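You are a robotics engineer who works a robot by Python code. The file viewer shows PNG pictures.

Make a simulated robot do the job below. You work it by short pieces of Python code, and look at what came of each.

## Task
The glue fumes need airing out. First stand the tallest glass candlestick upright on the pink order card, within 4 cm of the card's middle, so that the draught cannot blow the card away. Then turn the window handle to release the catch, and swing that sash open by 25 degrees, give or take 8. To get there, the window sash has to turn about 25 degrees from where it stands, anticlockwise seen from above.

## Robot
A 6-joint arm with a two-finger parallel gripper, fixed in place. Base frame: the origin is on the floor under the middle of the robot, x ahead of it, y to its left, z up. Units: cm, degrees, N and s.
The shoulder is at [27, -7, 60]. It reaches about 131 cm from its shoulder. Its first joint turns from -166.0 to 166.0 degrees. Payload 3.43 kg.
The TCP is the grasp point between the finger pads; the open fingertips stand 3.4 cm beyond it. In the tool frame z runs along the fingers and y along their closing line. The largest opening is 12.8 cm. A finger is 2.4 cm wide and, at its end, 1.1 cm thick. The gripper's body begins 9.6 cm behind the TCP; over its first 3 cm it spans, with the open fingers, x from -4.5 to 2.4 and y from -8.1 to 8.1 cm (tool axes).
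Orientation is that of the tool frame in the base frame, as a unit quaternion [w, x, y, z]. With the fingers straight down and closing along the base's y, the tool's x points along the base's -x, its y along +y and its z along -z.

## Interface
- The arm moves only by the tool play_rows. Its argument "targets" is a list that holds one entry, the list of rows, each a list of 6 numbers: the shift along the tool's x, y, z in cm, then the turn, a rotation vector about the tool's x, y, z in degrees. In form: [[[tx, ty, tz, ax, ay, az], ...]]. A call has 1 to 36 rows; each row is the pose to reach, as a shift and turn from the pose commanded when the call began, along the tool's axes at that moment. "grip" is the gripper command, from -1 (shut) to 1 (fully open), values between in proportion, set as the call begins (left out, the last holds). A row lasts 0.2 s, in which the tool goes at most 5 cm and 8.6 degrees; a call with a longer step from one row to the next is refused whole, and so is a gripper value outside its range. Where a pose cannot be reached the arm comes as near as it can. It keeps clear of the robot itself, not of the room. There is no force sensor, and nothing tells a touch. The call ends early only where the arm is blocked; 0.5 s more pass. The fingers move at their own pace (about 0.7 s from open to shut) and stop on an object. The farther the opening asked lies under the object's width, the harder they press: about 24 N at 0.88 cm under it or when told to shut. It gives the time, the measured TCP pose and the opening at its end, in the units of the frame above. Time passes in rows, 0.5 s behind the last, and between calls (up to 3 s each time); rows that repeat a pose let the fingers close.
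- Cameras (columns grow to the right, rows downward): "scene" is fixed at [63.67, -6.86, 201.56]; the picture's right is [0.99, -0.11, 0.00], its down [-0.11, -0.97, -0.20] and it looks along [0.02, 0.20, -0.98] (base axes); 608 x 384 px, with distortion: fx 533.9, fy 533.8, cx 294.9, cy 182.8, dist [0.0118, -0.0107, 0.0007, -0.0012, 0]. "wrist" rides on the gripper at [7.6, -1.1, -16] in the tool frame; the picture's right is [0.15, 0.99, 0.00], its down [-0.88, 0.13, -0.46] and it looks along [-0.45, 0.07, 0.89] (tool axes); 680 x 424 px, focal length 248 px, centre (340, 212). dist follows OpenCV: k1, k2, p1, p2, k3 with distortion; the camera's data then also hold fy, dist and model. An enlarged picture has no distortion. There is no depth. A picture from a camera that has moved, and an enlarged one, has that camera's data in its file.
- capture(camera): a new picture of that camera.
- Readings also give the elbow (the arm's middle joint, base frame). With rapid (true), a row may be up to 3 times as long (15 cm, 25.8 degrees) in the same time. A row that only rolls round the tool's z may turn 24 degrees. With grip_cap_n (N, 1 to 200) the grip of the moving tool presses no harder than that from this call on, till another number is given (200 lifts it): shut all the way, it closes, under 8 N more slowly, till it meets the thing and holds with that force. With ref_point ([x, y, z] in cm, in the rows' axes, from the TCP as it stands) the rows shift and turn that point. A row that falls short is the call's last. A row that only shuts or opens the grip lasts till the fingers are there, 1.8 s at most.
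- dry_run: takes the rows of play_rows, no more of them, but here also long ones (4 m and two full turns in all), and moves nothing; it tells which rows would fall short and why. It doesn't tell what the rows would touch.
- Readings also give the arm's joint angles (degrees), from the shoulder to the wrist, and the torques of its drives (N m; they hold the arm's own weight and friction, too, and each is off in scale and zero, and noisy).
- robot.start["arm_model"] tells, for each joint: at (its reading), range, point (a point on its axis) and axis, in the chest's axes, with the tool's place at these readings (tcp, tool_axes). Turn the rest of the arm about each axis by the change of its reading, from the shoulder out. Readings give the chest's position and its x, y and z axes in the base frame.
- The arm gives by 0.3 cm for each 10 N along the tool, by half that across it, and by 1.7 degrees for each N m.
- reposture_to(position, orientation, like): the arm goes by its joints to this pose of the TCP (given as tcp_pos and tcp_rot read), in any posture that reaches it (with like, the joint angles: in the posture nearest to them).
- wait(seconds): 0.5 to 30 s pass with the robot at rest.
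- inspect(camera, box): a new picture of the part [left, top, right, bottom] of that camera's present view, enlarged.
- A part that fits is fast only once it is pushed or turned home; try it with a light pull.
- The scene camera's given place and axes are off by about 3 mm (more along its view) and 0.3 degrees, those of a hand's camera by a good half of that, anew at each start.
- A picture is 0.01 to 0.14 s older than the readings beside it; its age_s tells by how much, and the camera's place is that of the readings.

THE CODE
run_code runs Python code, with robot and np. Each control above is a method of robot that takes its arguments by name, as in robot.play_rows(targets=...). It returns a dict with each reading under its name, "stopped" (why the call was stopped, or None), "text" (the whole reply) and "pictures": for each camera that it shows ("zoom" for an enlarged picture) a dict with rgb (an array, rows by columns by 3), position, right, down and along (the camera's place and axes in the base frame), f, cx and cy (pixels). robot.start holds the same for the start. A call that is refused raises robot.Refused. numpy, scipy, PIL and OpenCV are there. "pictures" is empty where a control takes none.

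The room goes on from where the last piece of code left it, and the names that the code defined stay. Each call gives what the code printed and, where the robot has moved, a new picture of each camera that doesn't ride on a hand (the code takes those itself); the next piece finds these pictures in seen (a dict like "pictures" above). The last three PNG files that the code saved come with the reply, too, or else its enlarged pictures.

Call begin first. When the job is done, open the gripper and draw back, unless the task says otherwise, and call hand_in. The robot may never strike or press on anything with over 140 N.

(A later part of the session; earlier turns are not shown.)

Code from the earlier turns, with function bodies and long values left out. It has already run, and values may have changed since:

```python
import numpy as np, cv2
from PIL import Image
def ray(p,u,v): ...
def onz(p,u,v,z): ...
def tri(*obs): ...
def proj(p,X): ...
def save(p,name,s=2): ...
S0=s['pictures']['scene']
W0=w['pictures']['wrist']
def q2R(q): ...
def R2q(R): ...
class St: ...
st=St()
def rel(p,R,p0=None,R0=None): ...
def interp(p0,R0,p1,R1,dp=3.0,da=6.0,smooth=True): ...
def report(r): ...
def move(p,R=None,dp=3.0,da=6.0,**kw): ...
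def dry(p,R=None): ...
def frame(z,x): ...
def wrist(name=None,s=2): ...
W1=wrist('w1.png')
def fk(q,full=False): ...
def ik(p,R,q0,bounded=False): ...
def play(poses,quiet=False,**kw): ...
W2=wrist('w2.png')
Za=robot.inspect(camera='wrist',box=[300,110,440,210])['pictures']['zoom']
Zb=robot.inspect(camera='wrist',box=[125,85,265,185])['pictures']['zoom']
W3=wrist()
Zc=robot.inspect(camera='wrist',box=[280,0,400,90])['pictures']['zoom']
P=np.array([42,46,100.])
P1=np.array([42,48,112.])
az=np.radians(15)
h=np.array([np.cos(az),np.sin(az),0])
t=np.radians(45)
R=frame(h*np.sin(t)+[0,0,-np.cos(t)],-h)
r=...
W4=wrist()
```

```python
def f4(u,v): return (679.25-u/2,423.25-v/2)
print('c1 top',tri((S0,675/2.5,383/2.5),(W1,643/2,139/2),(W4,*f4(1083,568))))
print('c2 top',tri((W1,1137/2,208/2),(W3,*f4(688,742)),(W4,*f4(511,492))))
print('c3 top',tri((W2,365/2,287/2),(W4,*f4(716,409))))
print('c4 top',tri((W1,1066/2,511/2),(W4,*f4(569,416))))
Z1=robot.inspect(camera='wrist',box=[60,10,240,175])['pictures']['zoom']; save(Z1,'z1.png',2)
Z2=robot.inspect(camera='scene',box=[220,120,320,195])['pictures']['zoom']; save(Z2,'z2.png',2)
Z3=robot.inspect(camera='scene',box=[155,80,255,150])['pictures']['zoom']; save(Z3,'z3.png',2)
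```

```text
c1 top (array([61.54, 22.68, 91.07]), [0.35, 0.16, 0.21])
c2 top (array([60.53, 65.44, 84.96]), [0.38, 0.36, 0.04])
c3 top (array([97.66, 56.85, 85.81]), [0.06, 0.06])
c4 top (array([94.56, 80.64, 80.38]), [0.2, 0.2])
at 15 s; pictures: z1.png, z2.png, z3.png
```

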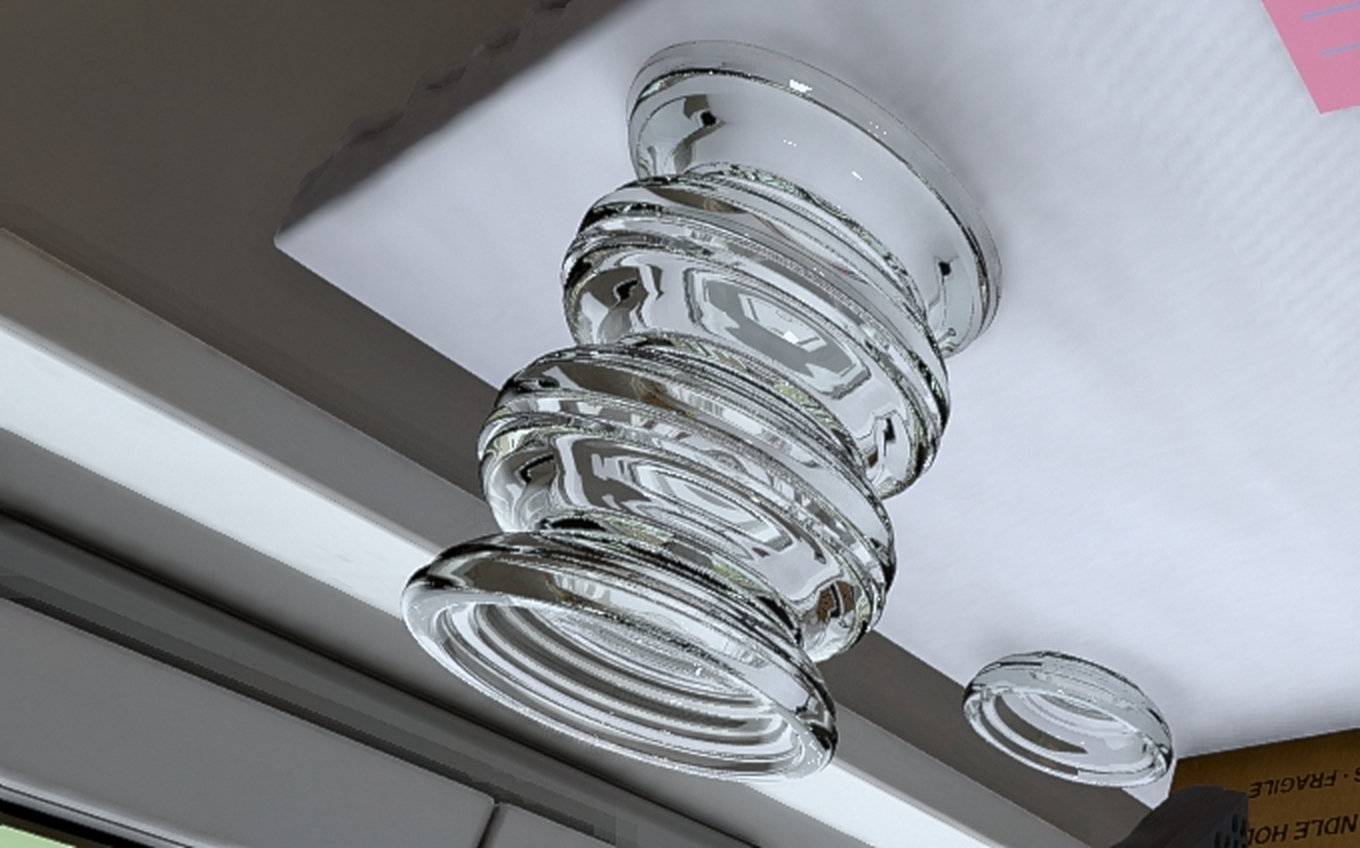

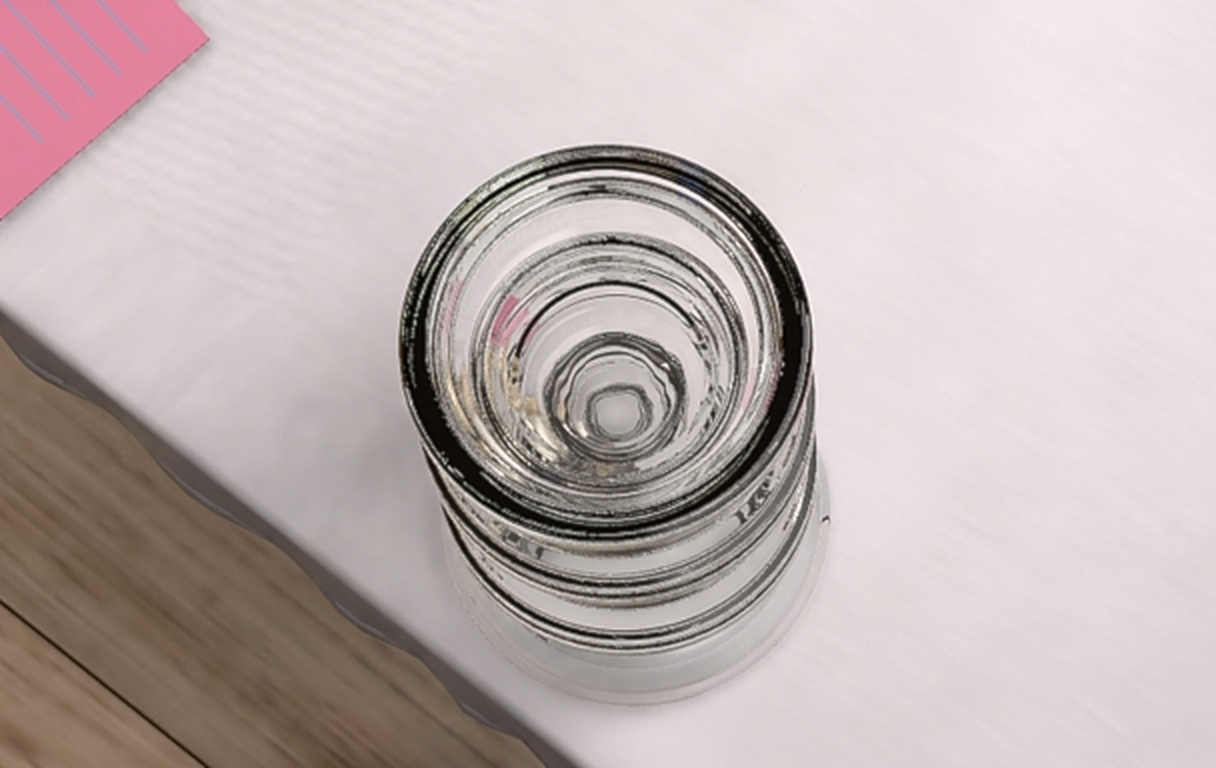

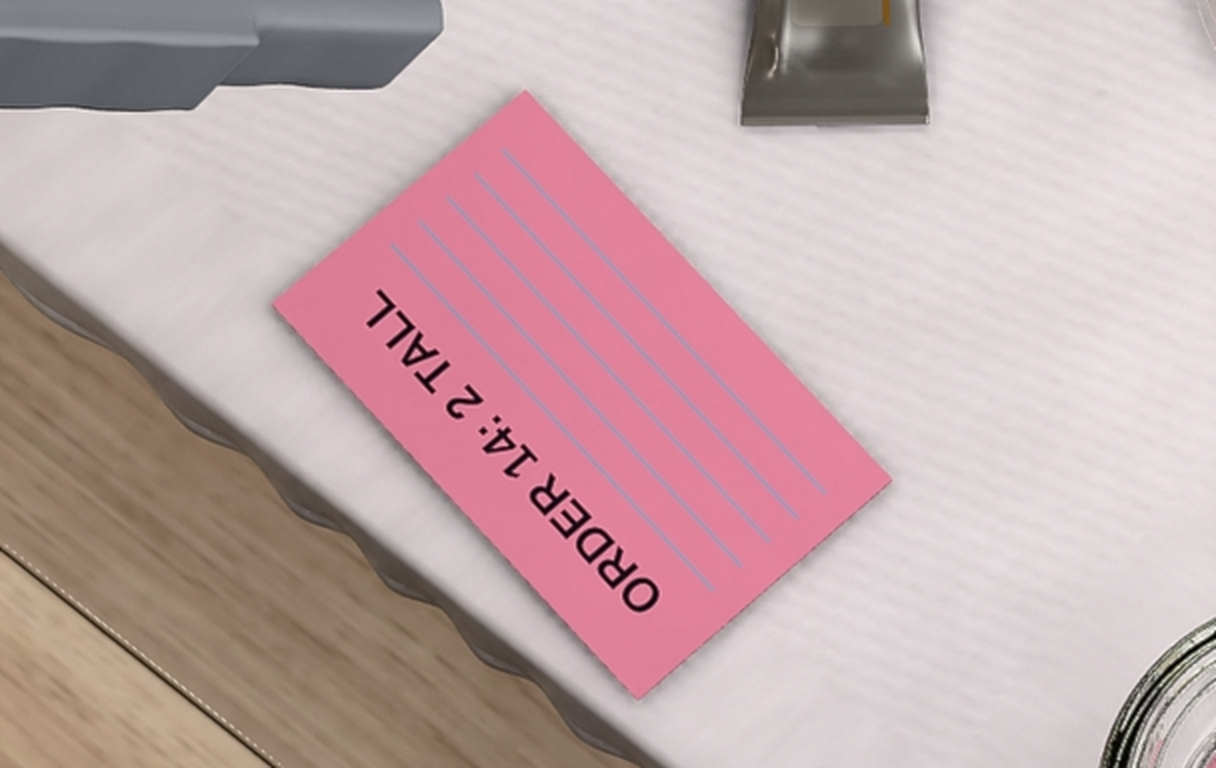

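```python
def z(u,v,s=2): return ((u+.5)/s-.5,(v+.5)/s-.5)
cc=[(525,90),(891,481),(639,699),(273,305)]
for zt in (74.5,75.2):
    C=np.array([onz(Z3,*z(*c),zt) for c in cc]); print(C.round(2),C.mean(0),np.linalg.norm(C[0]-C[1]),np.linalg.norm(C[1]-C[2]))
print('corner0',tri((Z3,*z(525,90)),(W4,*f4(619,826)),(W2,*z(930,114))))
print('corner1',tri((Z3,*z(891,481)),(W4,*f4(811,785)),(W1,*z(803,64))))
print('corner3',tri((Z3,*z(273,305)),(W2,*z(1027,50))))
print('tablecorner',tri((Z1,*z(274,241)),(W1,*z(478,232)),(W0,*z(698,147))))
for zt in (90.7,):
    a=onz(Z2,*z(399,345),zt); b=onz(Z2,*z(813,345),zt); print(a,b,(a+b)/2,np.linalg.norm(a-b), onz(Z2,*z(606,143),zt))
a=onz(Z2,*z(443,520),75.4); b=onz(Z2,*z(832,515),75.4); print((a+b)/2,np.linalg.norm(a-b), onz(Z2,*z(638,706),75.2))
def overlay(p,curves,name,s=2,flip=False):
    im=cv2.resize(p['rgb'],None,fx=s,fy=s,interpolation=cv2.INTER_CUBIC).copy()
    for c in curves:
        pts=np.array([(proj(p,X)+.5)*s-.5 for X in c]); cv2.polylines(im,[np.round(pts*16).astype(np.int32)],False,(255,0,0),1,cv2.LINE_AA,4)
    Image.fromarray(im[::-1,::-1] if flip else im).save(name)
def circ(c,r): return [np.array(c)+r*np.array([np.cos(a),np.sin(a),0]) for a in np.linspace(0,2*np.pi,60)]
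cs=[circ([61.6,22.9,zz],4.35) for zz in (75.2,80.5,85.8,90.8)]
overlay(Z1,cs,'o1.png'); overlay(Z2,cs,'o2.png'); overlay(W1,cs,'o3.png')
```

```text
[[44.94 46.42 74.5 ]
 [52.49 36.09 74.5 ]
 [46.4  31.62 74.5 ]
 [38.83 41.86 74.5 ]] [45.66624803 38.99807988 74.5       ] 12.788136086865673 7.559135529231748
[[45.05 46.12 75.2 ]
 [52.55 35.86 75.2 ]
 [46.5  31.4  75.2 ]
 [38.97 41.6  75.2 ]] [45.76543445 38.74543817 75.2       ] 12.717683582058452 7.517490677425809
corner0 (array([45.23, 45.95, 75.46]), [0.16, 0.15, 0.17])
corner1 (array([52.64, 35.64, 75.38]), [0.17, 0.02, 0.18])
corner3 (array([38.71, 42.09, 73.82]), [0.04, 0.04])
tablecorner (array([72.11,  4.87, 74.84]), [0.06, 0.07, 0.06])
[57.30200594 23.50595031 90.7       ] [65.92393835 22.53417168 90.7       ] [61.61297215 23.020061   90.7       ] 8.676524203904993 [62.06489592 27.40551849 90.7       ]
[61.63825021 22.85945788 75.4       ] 9.216262838404187 [61.17368033 18.37127701 75.2       ]
at 15 s; pictures: o1.png, o2.png, o3.png
```

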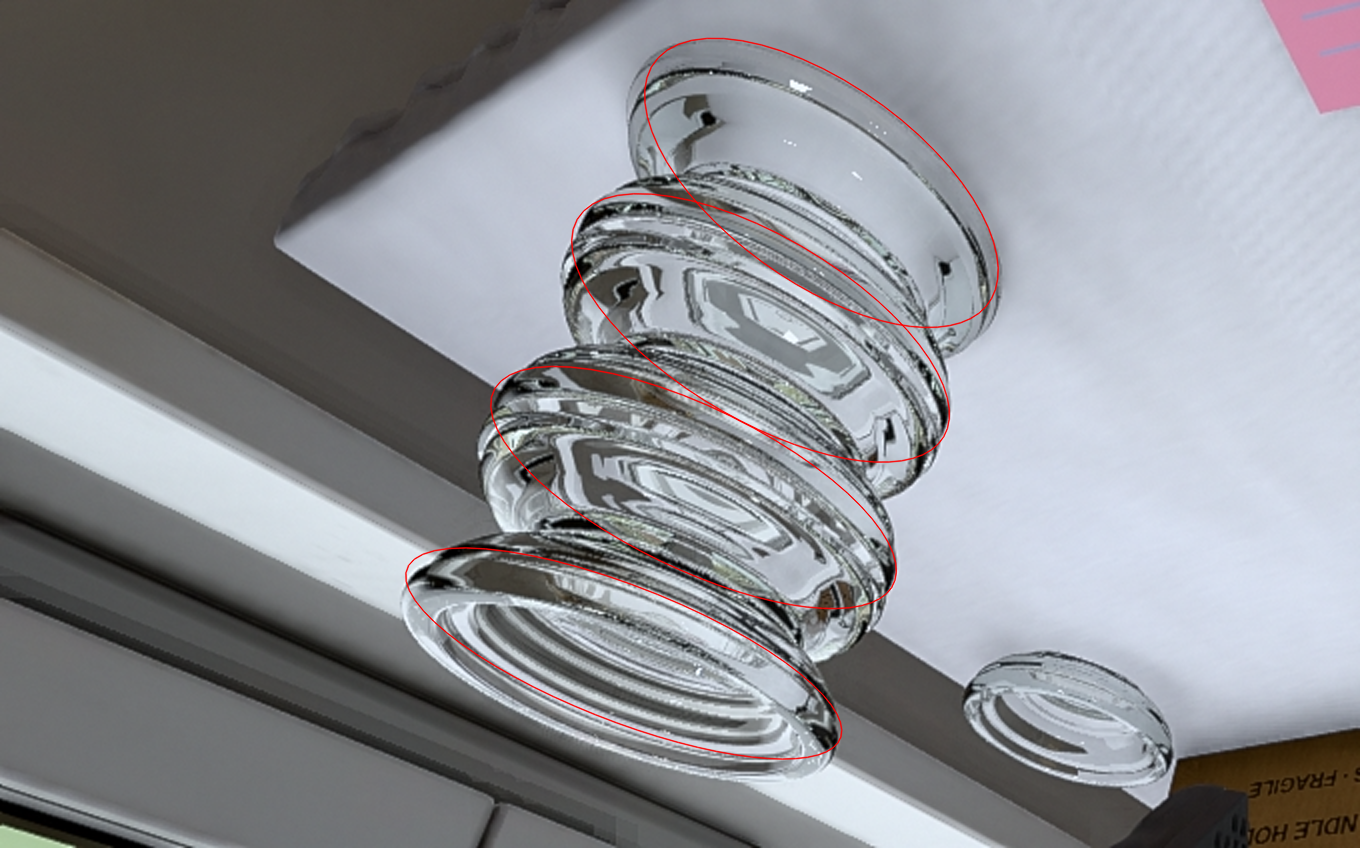

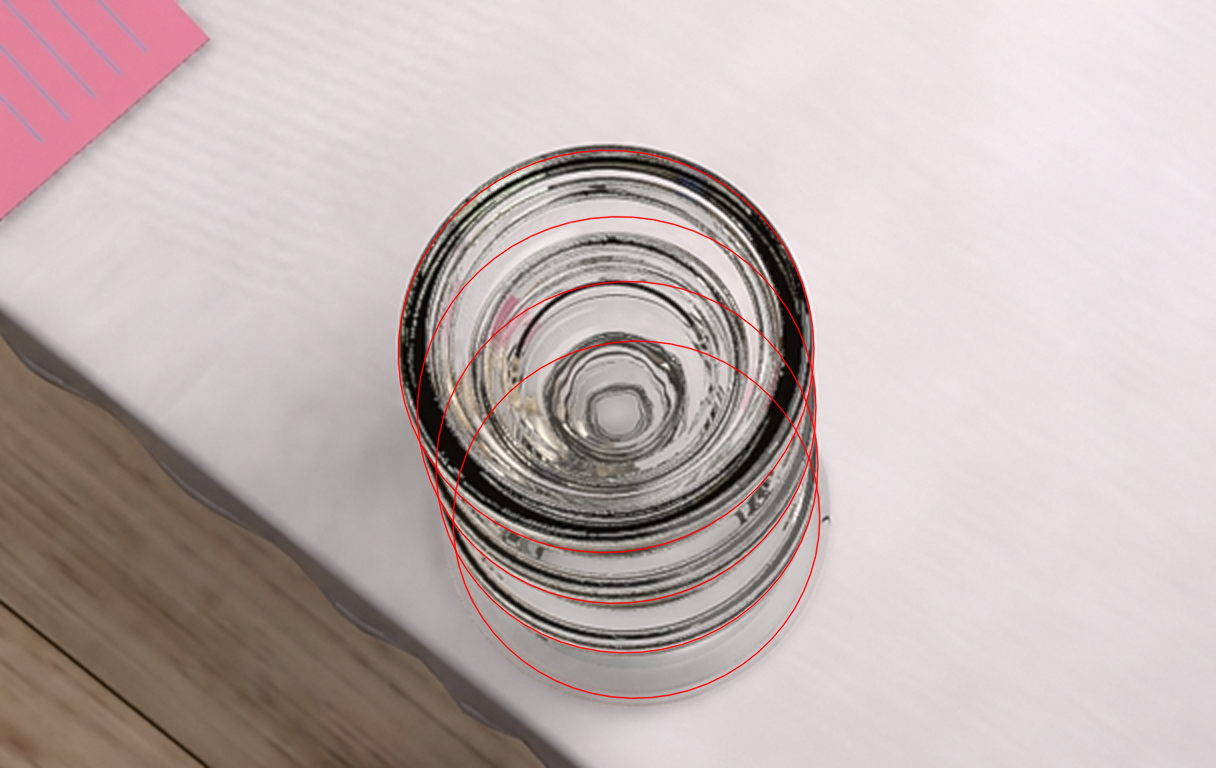

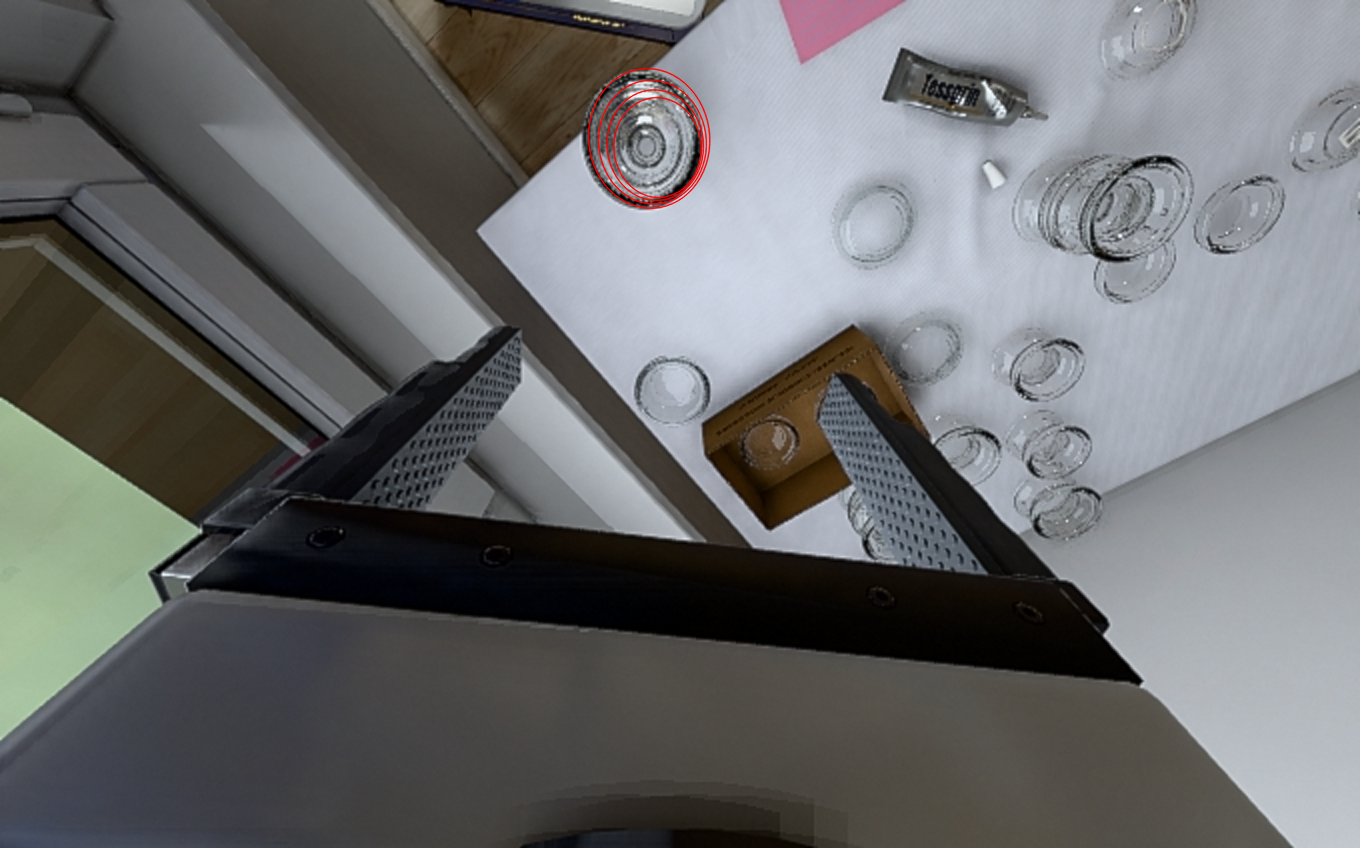

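```python
az=np.radians(45); h=np.array([np.cos(az),np.sin(az),0])
RG=frame([0,0,-1],-h)
r=move([50,34,108],RG)
if st.ok: r=move([61.6,22.6,106],RG)
if st.ok: r=move([61.6,22.6,98],RG,dp=2)
W5=wrist()
cs=[circ([61.6,22.6,zz],4.35) for zz in (75.2,91.0)]
overlay(W5,cs,'o1.png')
```

```text
t 17.5 pos [ 50.19  33.85 107.96] err [ 0.19 -0.15 -0.04] rot err [-0.02 -0.26  0.18] w 12.81 stop None
   q [-60.7, -4.0, 0.0, 80.5, -0.3, 103.3, 15.5] tau [1.09, -14.87, 0.82, -14.72, -0.01, -0.01, -0.01] elbow [27.13, -6.45, 117.41]
t 19.6 pos [ 62.07  22.49 105.93] err [ 0.47 -0.11 -0.07] rot err [-0.06 -0.15 -0.08] w 12.81 stop None
   q [-40.4, -5.8, 0.0, 84.5, -0.2, 101.2, -4.5] tau [-0.53, -14.03, 0.69, -15.74, -0.06, -0.06, 0.07] elbow [26.03, -7.96, 117.23]
t 20.8 pos [61.69 22.49 97.87] err [ 0.09 -0.11 -0.13] rot err [-0.11 -0.04 -0.08] w 12.81 stop None
   q [-40.6, -7.6, 0.0, 95.9, -0.3, 91.6, -4.3] tau [0.71, -13.47, 0.81, -16.93, 0.01, 0.06, 0.0] elbow [24.62, -9.07, 117.43]
at 21 s; pictures: scene, o1.png
```

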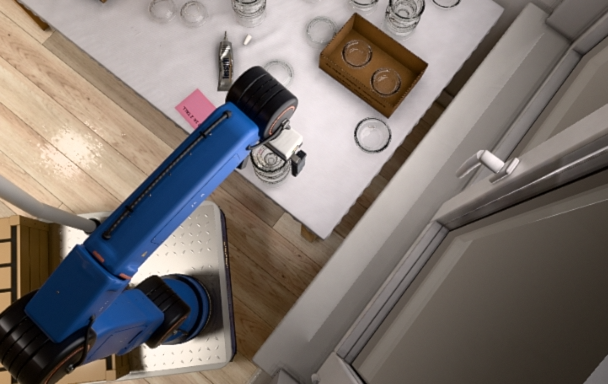

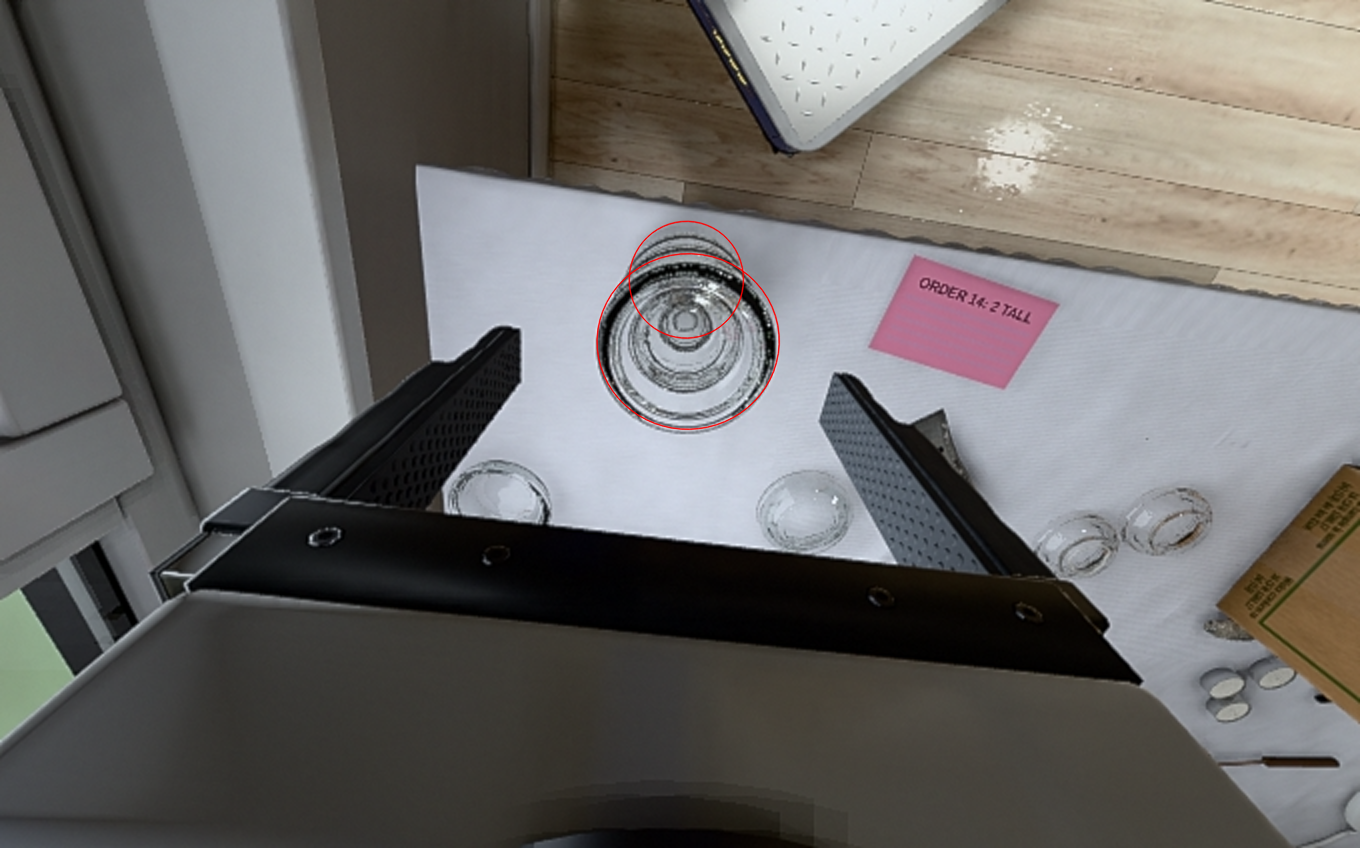

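```python
C=np.array([onz(W5,*z(*c),75.15) for c in [(914,255),(1059,304),(1005,389),(869,347)]]); print(C.round(2),C.mean(0))
print(onz(W5,*z(416,165),75.1),onz(W5,*z(1358,310),75.1))
r=move([61.7,22.85,96],RG,dp=1)
r=move([61.7,22.85,87.9],RG,dp=1)
W6=wrist()
cs=[circ([61.75,22.8,zz],4.35) for zz in (75.2,91.0)]
overlay(W6,cs,'o1.png')
```

```text
[[46.8  31.12 75.15]
 [39.33 41.2  75.15]
 [45.25 45.71 75.15]
 [52.74 35.57 75.15]] [46.02902862 38.40286775 75.15      ]
[71.89745639  5.05505638 75.1       ] [20.80262988 55.54955701 75.1       ]
t 21.7 pos [61.81 22.72 95.82] err [ 0.11 -0.13 -0.18] rot err [-0.11 -0.04 -0.08] w 12.81 stop None
   q [-40.8, -7.5, 0.0, 98.2, -0.3, 89.3, -4.1] tau [0.04, -13.73, 0.68, -16.94, -0.04, -0.03, 0.1] elbow [24.51, -8.88, 117.13]
t 24.0 pos [61.97 22.9  87.74] err [ 0.27  0.05 -0.16] rot err [-0.11 -0.04 -0.08] w 12.81 stop None
   q [-40.8, -7.4, 0.0, 107.6, -0.3, 79.7, -4.0] tau [-0.07, -13.14, 0.65, -16.8, -0.1, -0.09, 0.04] elbow [24.67, -8.77, 117.24]
at 24 s; pictures: scene, o1.png
```

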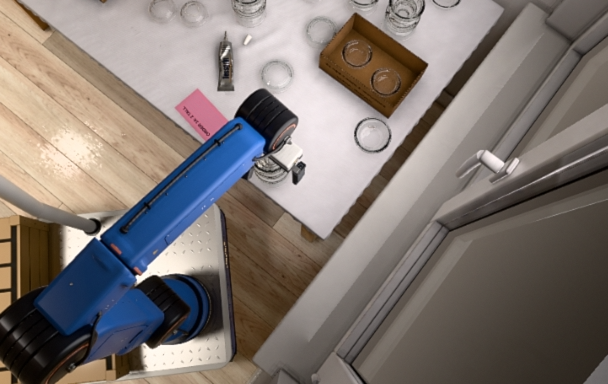

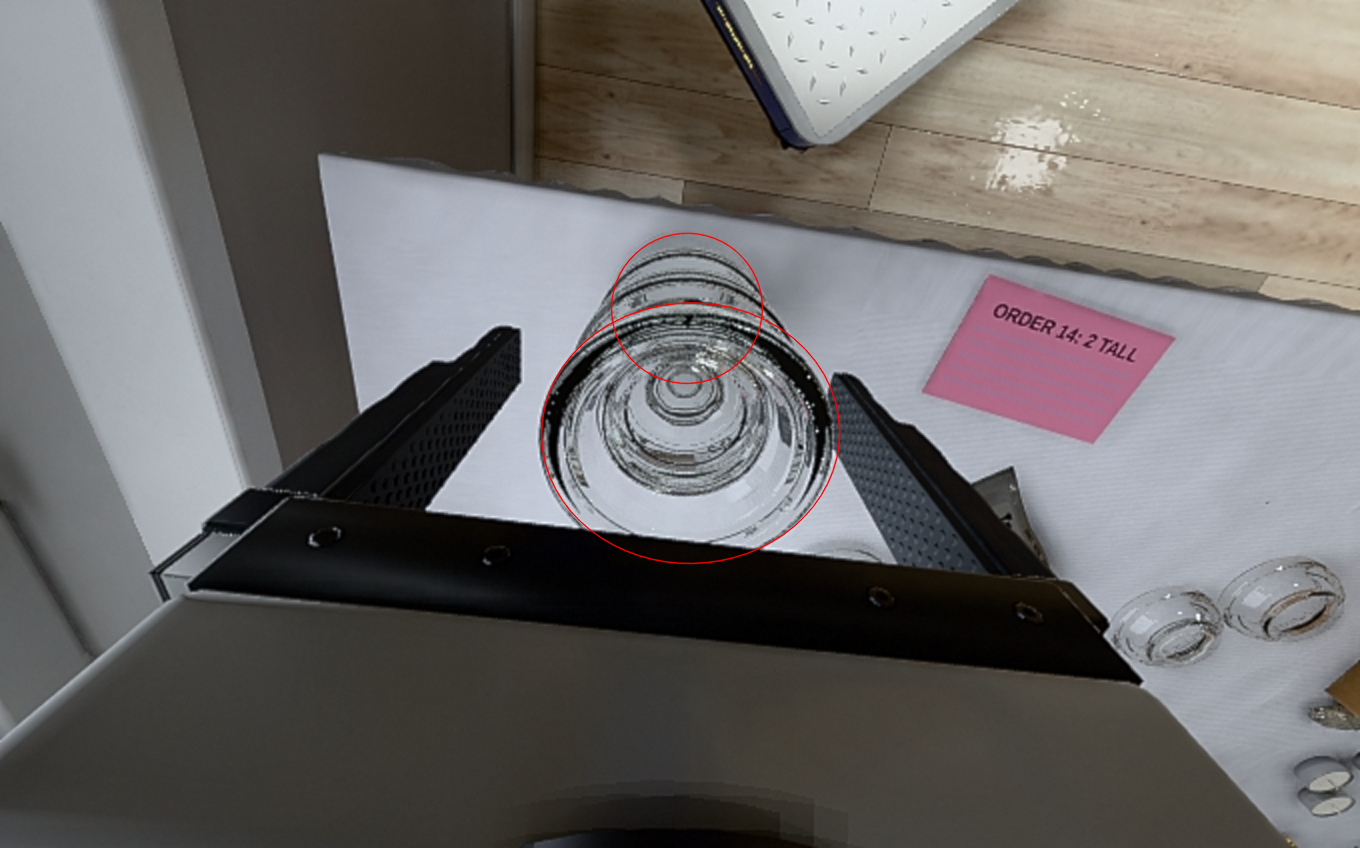

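```python
def hold(n=1,**kw): return play([(st.p,st.R)]*n,**kw)
r=hold(3,grip=0.55)
r=hold(8,grip=-1,grip_cap_n=7)
r=hold(4,grip=-1,grip_cap_n=200)
pg=np.array(r['tcp_pos']); W7=wrist('w7.png')
r=move(st.p+[0,0,1.5],dp=0.5)
W8=wrist('w8.png')
```

```text
t 25.3 pos [61.94 22.89 87.71] err [ 0.24  0.04 -0.19] rot err [-0.11 -0.04 -0.08] w 9.9 stop None
   q [-40.8, -7.4, 0.0, 107.6, -0.2, 79.7, -4.0] tau [-0.16, -13.37, 1.37, -16.89, -0.05, -0.06, 0.04] elbow [24.67, -8.77, 117.24]
t 28.3 pos [61.85 23.03 87.77] err [ 0.15  0.18 -0.13] rot err [-0.    0.   -0.08] w 8.7 stop None
   q [-40.9, -7.4, 0.0, 107.6, -0.2, 79.7, -3.9] tau [1.67, -13.28, 0.96, -17.08, -0.77, -0.24, 0.0] elbow [24.67, -8.77, 117.24]
t 29.2 pos [61.85 23.04 87.76] err [ 0.15  0.19 -0.14] rot err [-0.17 -0.19 -0.23] w 8.69 stop None
   q [-40.9, -7.4, 0.0, 107.6, -0.3, 79.6, -3.8] tau [1.48, -12.76, 1.12, -16.18, -1.29, -0.38, 0.06] elbow [24.67, -8.77, 117.24]
t 30.2 pos [61.9  22.9  89.23] err [ 0.2   0.05 -0.17] rot err [-0.17 -0.19 -0.23] w 8.69 stop None
   q [-40.7, -7.6, 0.0, 106.0, -0.2, 81.4, -4.0] tau [0.43, -17.28, 0.63, -21.51, -0.01, -0.01, 0.04] elbow [24.61, -8.99, 116.73]
at 30 s; pictures: scene, w7.png, w8.png
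```

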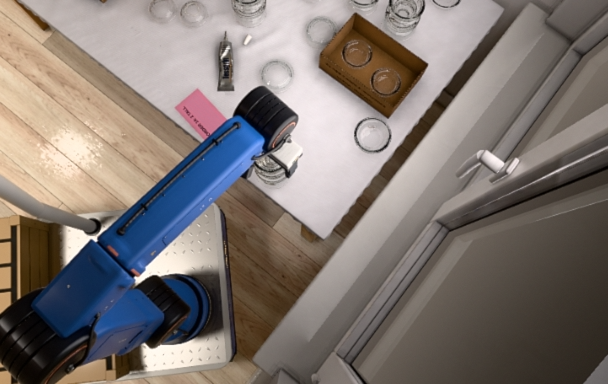

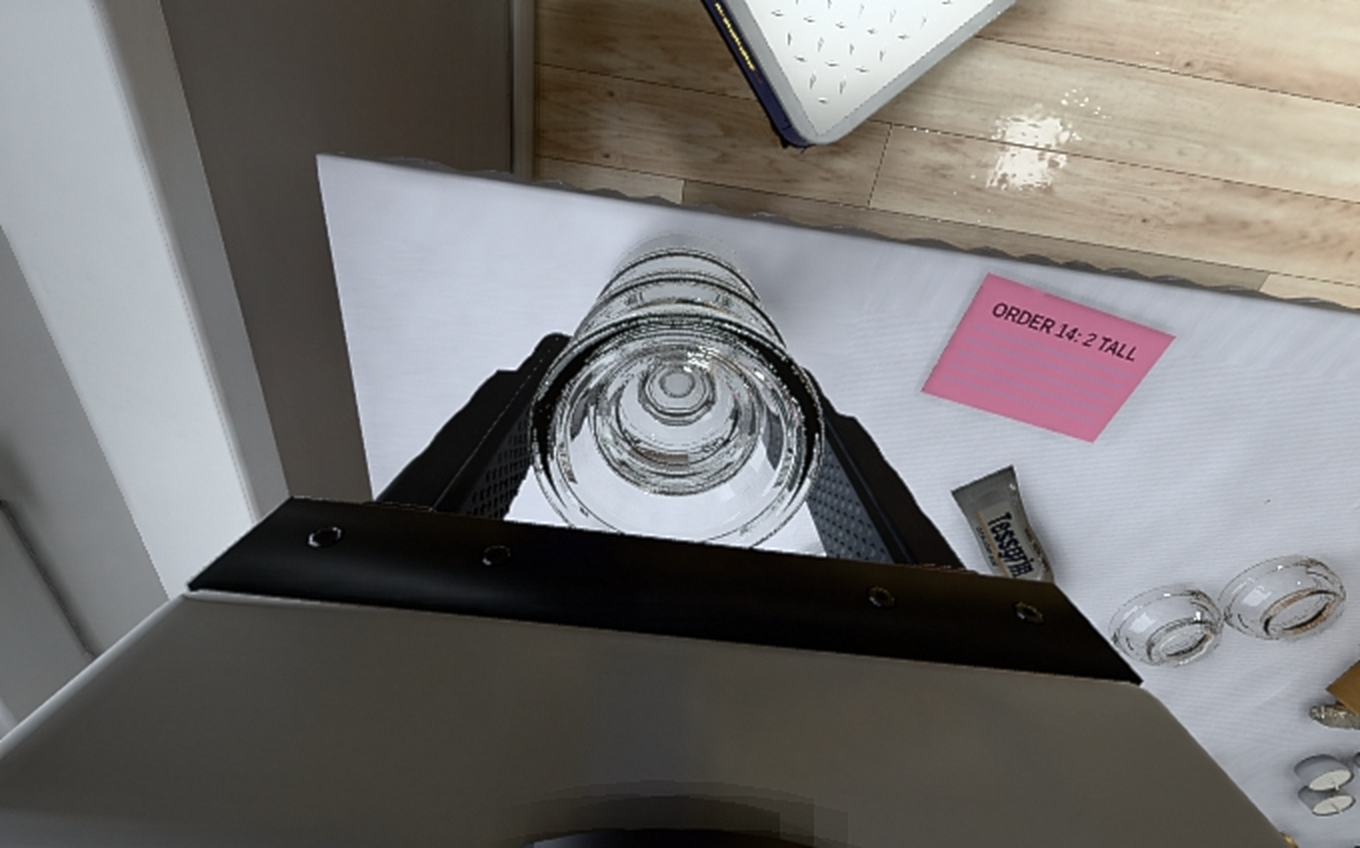

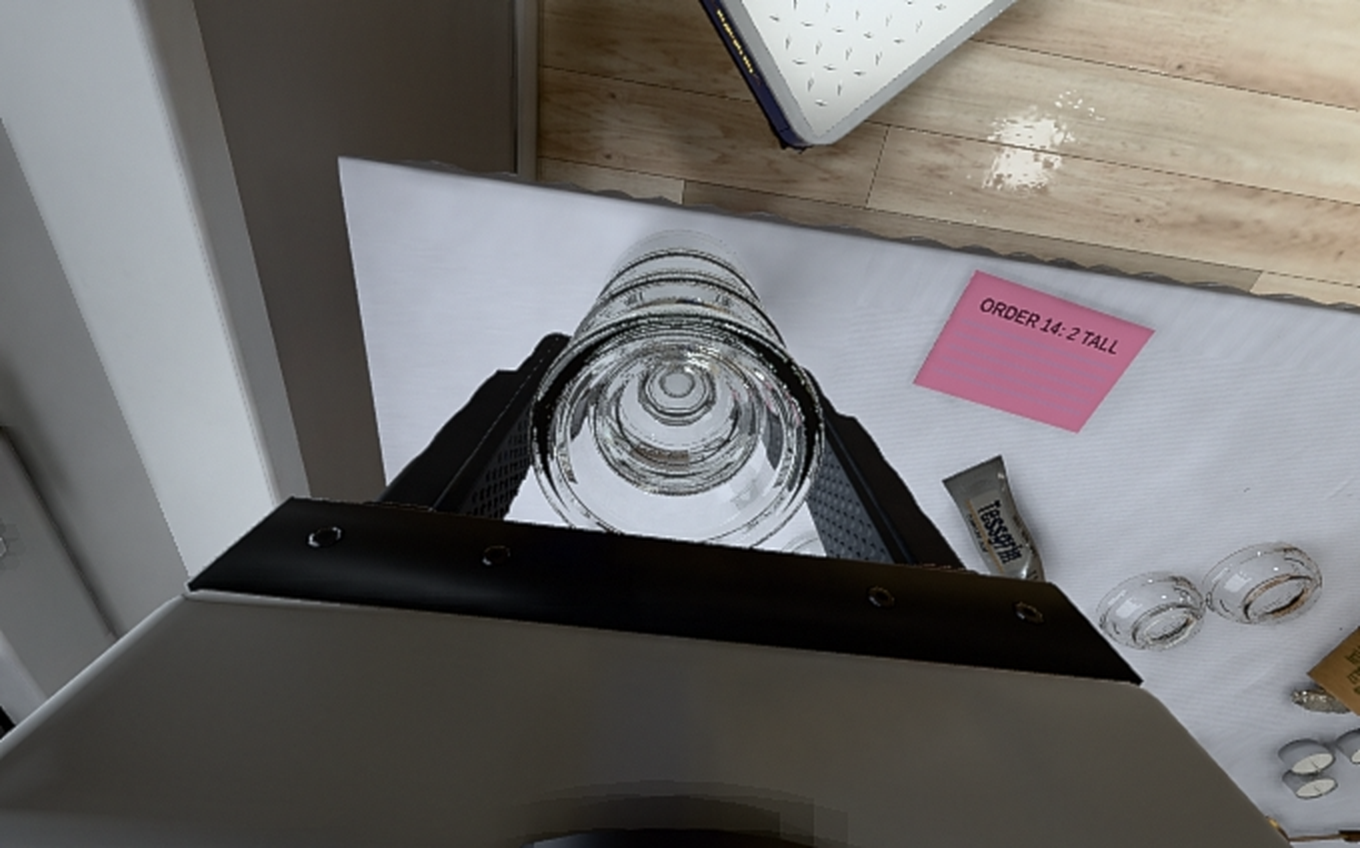

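```python
r=move([61.7,22.85,92],dp=1)
r=move([46.3,38.95,92],dp=1.5)
r=move([46.3,38.95,89.4],dp=0.7)
W9=wrist('w9.png')
```

```text
t 31.3 pos [61.95 22.91 91.85] err [ 0.25  0.06 -0.15] rot err [-0.17 -0.19 -0.23] w 8.69 stop None
   q [-40.7, -7.6, 0.0, 103.0, -0.2, 84.4, -4.0] tau [-0.48, -17.48, 1.11, -21.01, -0.1, -0.04, 0.1] elbow [24.61, -8.99, 116.73]
t 35.3 pos [46.53 38.98 91.85] err [ 0.23  0.03 -0.15] rot err [-0.17 -0.19 -0.23] w 8.69 stop None
   q [-67.2, -3.6, 0.0, 99.2, -0.3, 84.3, 22.5] tau [0.37, -22.17, 0.67, -21.64, -0.04, -0.03, 0.05] elbow [27.15, -6.35, 117.41]
t 36.5 pos [46.64 38.98 89.34] err [ 0.34  0.03 -0.06] rot err [-0.17 -0.19 -0.23] w 8.69 stop None
   q [-67.1, -3.5, 0.0, 102.1, -0.3, 81.3, 22.4] tau [0.38, -21.88, 1.02, -21.65, 0.08, 0.14, 0.03] elbow [27.15, -6.35, 117.41]
at 37 s; pictures: scene, w9.png
```

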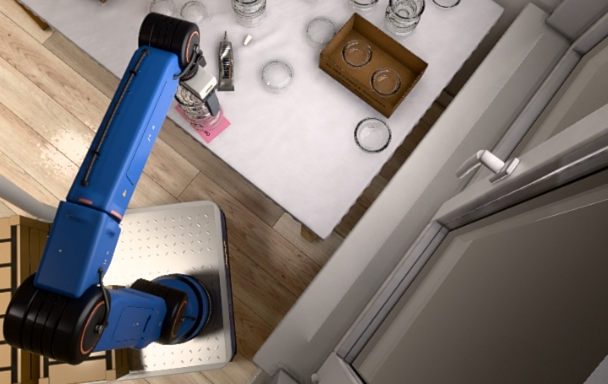

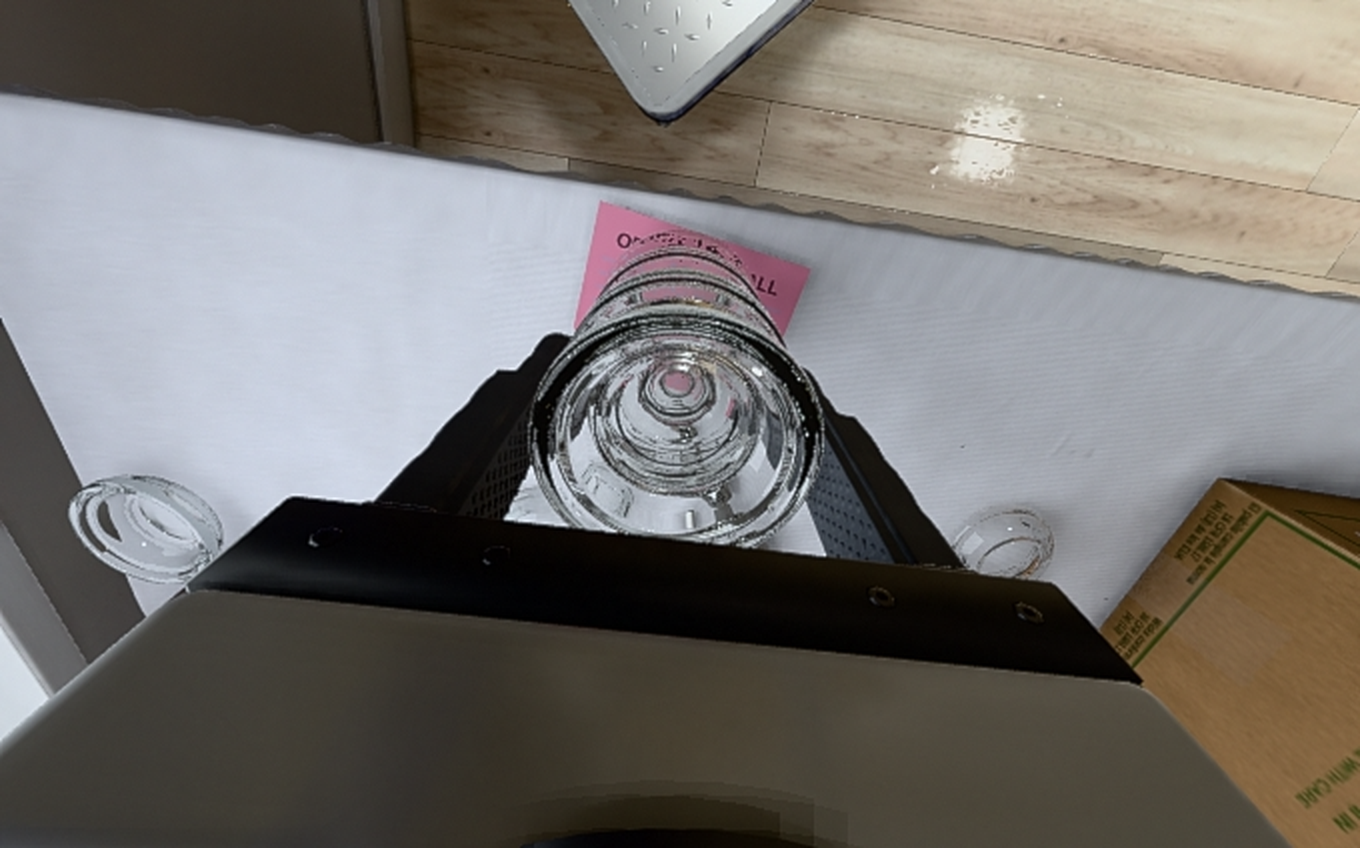

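```python
r=move([46.1,38.85,88.4],dp=0.3)
for zz in (88.1,87.9,87.7,87.55):
    r=move([46.1,38.85,zz],dp=0.1)
    if r['joint torques'][3]>-17.6: print('down'); break
```

```text
t 37.8 pos [46.39 38.85 88.27] err [ 0.29  0.   -0.13] rot err [-0.17 -0.19 -0.23] w 8.69 stop None
   q [-67.3, -3.6, 0.0, 103.3, -0.3, 80.2, 22.6] tau [-0.23, -21.23, 1.05, -21.65, -0.11, 0.13, 0.06] elbow [27.25, -6.02, 117.19]
t 39.0 pos [46.47 38.87 87.92] err [ 0.37  0.02 -0.18] rot err [-0.17 -0.19 -0.23] w 8.69 stop None
   q [-67.3, -3.6, 0.0, 103.6, -0.3, 80.0, 22.6] tau [0.53, -20.77, 1.1, -21.04, -0.07, -0.04, 0.05] elbow [27.25, -6.02, 117.19]
t 39.4 pos [46.47 38.86 87.91] err [0.37 0.01 0.01] rot err [-0.17 -0.19 -0.23] w 8.69 stop None
   q [-67.3, -3.6, 0.0, 103.6, -0.3, 79.9, 22.6] tau [-0.45, -17.33, 1.27, -17.58, 0.31, -0.51, 0.03] elbow [27.25, -6.02, 117.19]
down
at 39 s; pictures: scene
```

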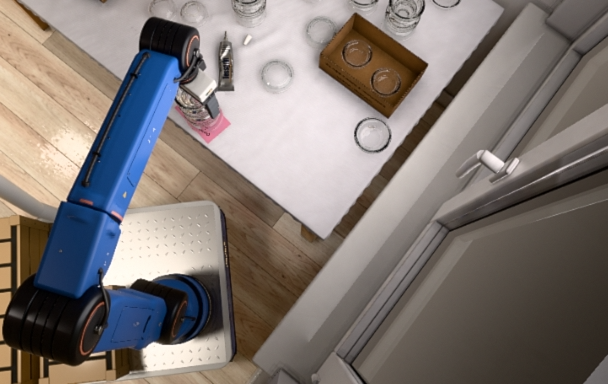

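```python
r=hold(3,grip=0.5)
r=hold(3,grip=1)
W10=wrist('w10.png')
r=move(st.p+[0,0,9],dp=1)
r=move(st.p+[0,0,10],dp=2)
W11=wrist('w11.png')
```

```text
t 40.8 pos [46.38 38.78 87.83] err [ 0.28 -0.07 -0.07] rot err [-0.17 -0.19 -0.23] w 9.58 stop None
   q [-67.3, -3.5, 0.0, 103.9, -0.3, 79.6, 22.6] tau [0.16, -16.49, 0.54, -16.75, -0.03, -0.02, 0.04] elbow [27.37, -6.08, 117.57]
t 42.0 pos [46.35 38.87 87.65] err [ 0.25  0.02 -0.25] rot err [-0.32 -0.13 -0.23] w 12.8 stop None
   q [-67.3, -3.5, 0.0, 103.9, -0.2, 79.6, 22.6] tau [0.21, -16.72, 1.0, -16.21, -0.06, 0.05, 0.04] elbow [27.37, -6.08, 117.57]
t 44.2 pos [46.29 38.76 96.83] err [ 0.19 -0.09 -0.07] rot err [-0.32 -0.13 -0.23] w 12.8 stop None
   q [-67.3, -3.6, 0.0, 93.4, -0.2, 90.2, 22.6] tau [0.32, -15.86, 1.25, -16.35, -0.03, -0.03, 0.0] elbow [27.51, -6.23, 117.34]
t 45.7 pos [ 46.32  38.88 107.07] err [0.22 0.03 0.17] rot err [-0.17 -0.19 -0.23] w 12.8 stop None
   q [-67.4, -1.4, 0.0, 78.9, -0.2, 102.4, 22.6] tau [-0.7, -17.27, 1.04, -15.88, -0.11, 0.01, 0.11] elbow [27.99, -4.0, 117.18]
at 46 s; pictures: scene, w10.png, w11.png
```

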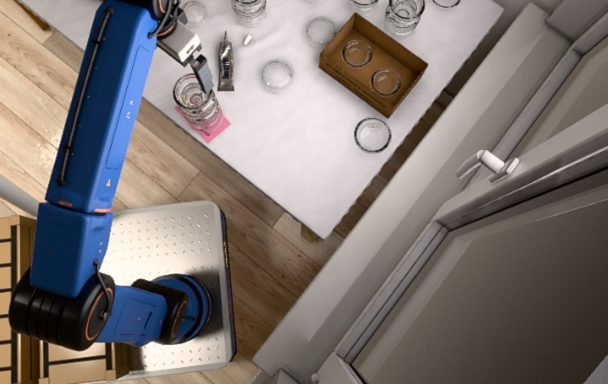

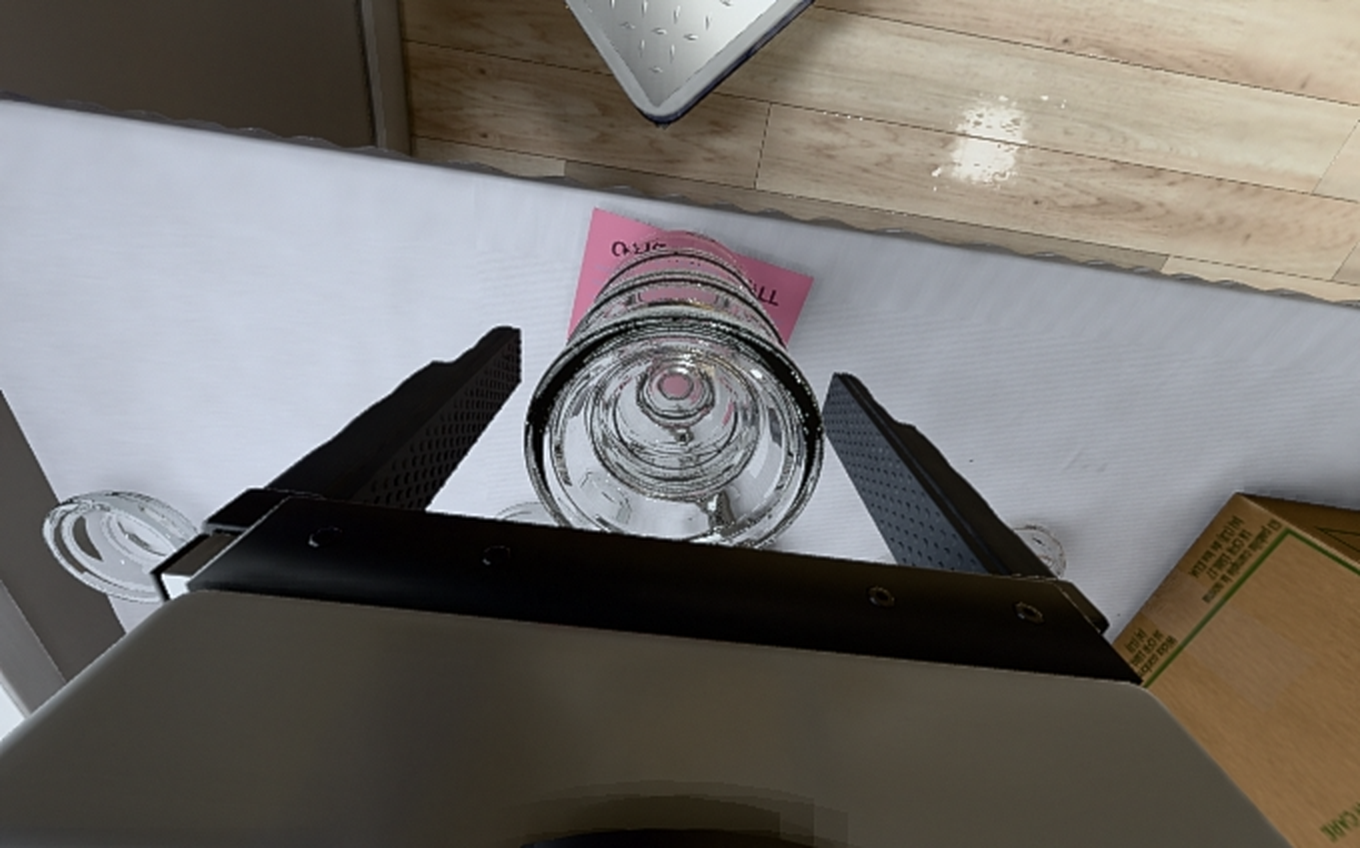

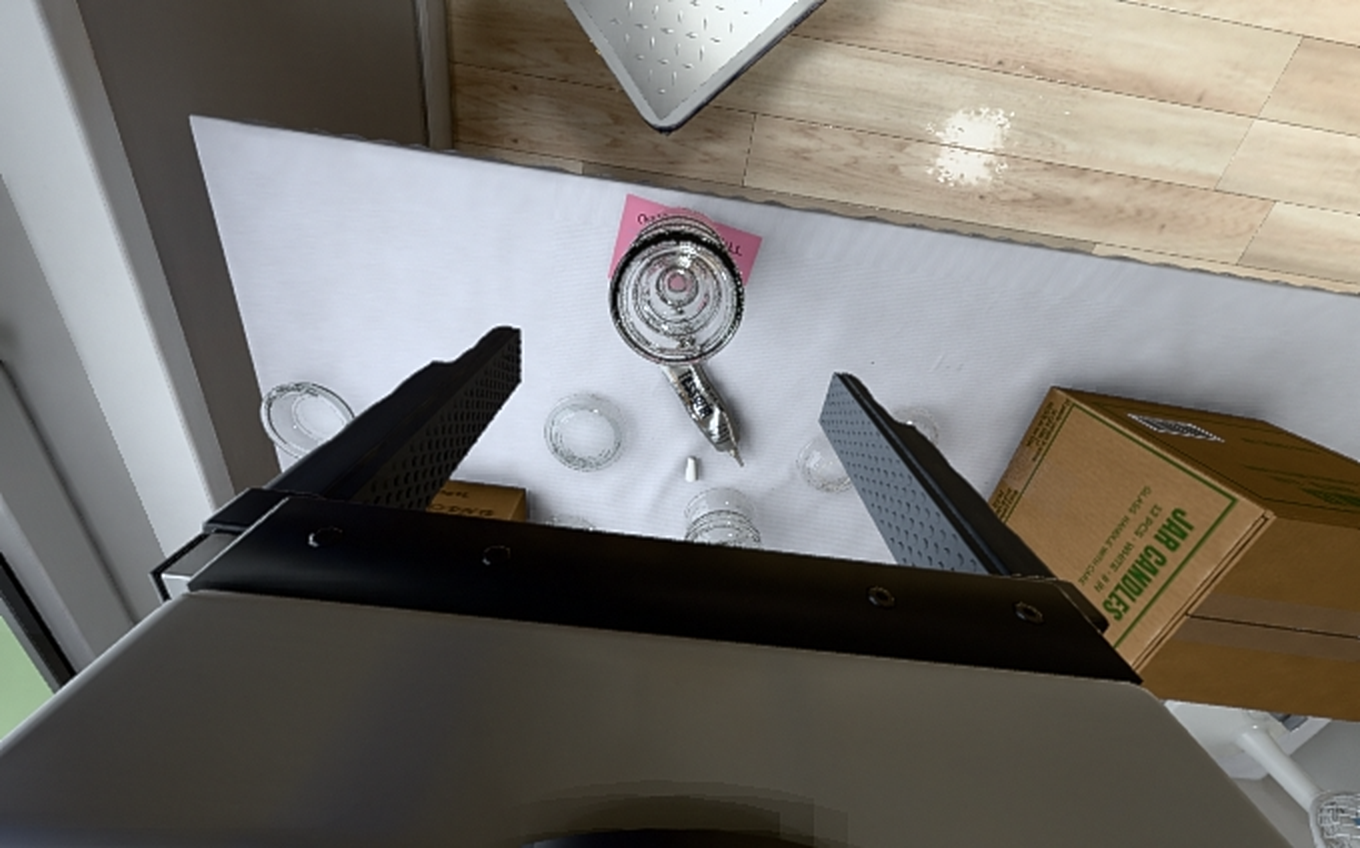

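```python
D=np.array([0.703,0.711,0]); D/=np.linalg.norm(D); N=np.array([-D[1],D[0],0]); UP=np.array([0,0,1.])
def dn(d,n,zz): return D*d+N*n+UP*zz
def todn(X): return np.array([X@D,X@N,X[2]]).round(2)
def pathq(poses,q0=None):
    q=st.last['joint angles'] if q0 is None else q0
    out=[]
    for p,R in poses:
        q,e=ik(p,R,q); out.append(q)
    out=np.array(out); print('min',out.min(0),'\nmax',out.max(0),'\nend',out[-1],'maxstep',np.abs(np.diff(out,axis=0)).max() if len(out)>1 else 0)
    return out
t=np.radians(70); RV=frame(-N*np.sin(t)-UP*np.cos(t),-UP)
PV=dn(70,-28,122); print(PV)
poses=interp(st.p,st.R,PV,RV); qs=pathq(poses)
```

```text
[ 69.12733282  30.09006243 122.        ]
min [-70.9  -2.4   0.   69.7 -73.1 100.8  26.1] 
max [-64.7   8.2   0.   78.9  -3.9 112.1  84.7] 
end [-64.7   8.2   0.   69.7 -73.1 112.1  84.7] maxstep 4.199999999999999
at 46 s; pictures: none, as the robot has not moved
```

```python
r=play(poses)
V1=wrist(); 
def saveflip(p,name,s=2):
    h,w=p['rgb'].shape[:2]; Image.fromarray(p['rgb'][::-1,::-1]).resize((int(w*s),int(h*s)),Image.LANCZOS).save(name)
saveflip(V1,'v1.png')
```

```text
t 49.9 pos [ 69.31  30.11 121.93] err [ 0.18  0.02 -0.07] rot err [-0.08 -0.24 -0.23] w 12.8 stop None
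   q [-64.7, 8.3, 0.0, 69.6, -73.6, 112.3, 84.8] tau [0.3, -25.67, 0.83, -15.37, -1.19, -0.22, 0.04] elbow [32.48, 4.63, 115.85]
at 50 s; pictures: scene, v1.png
```

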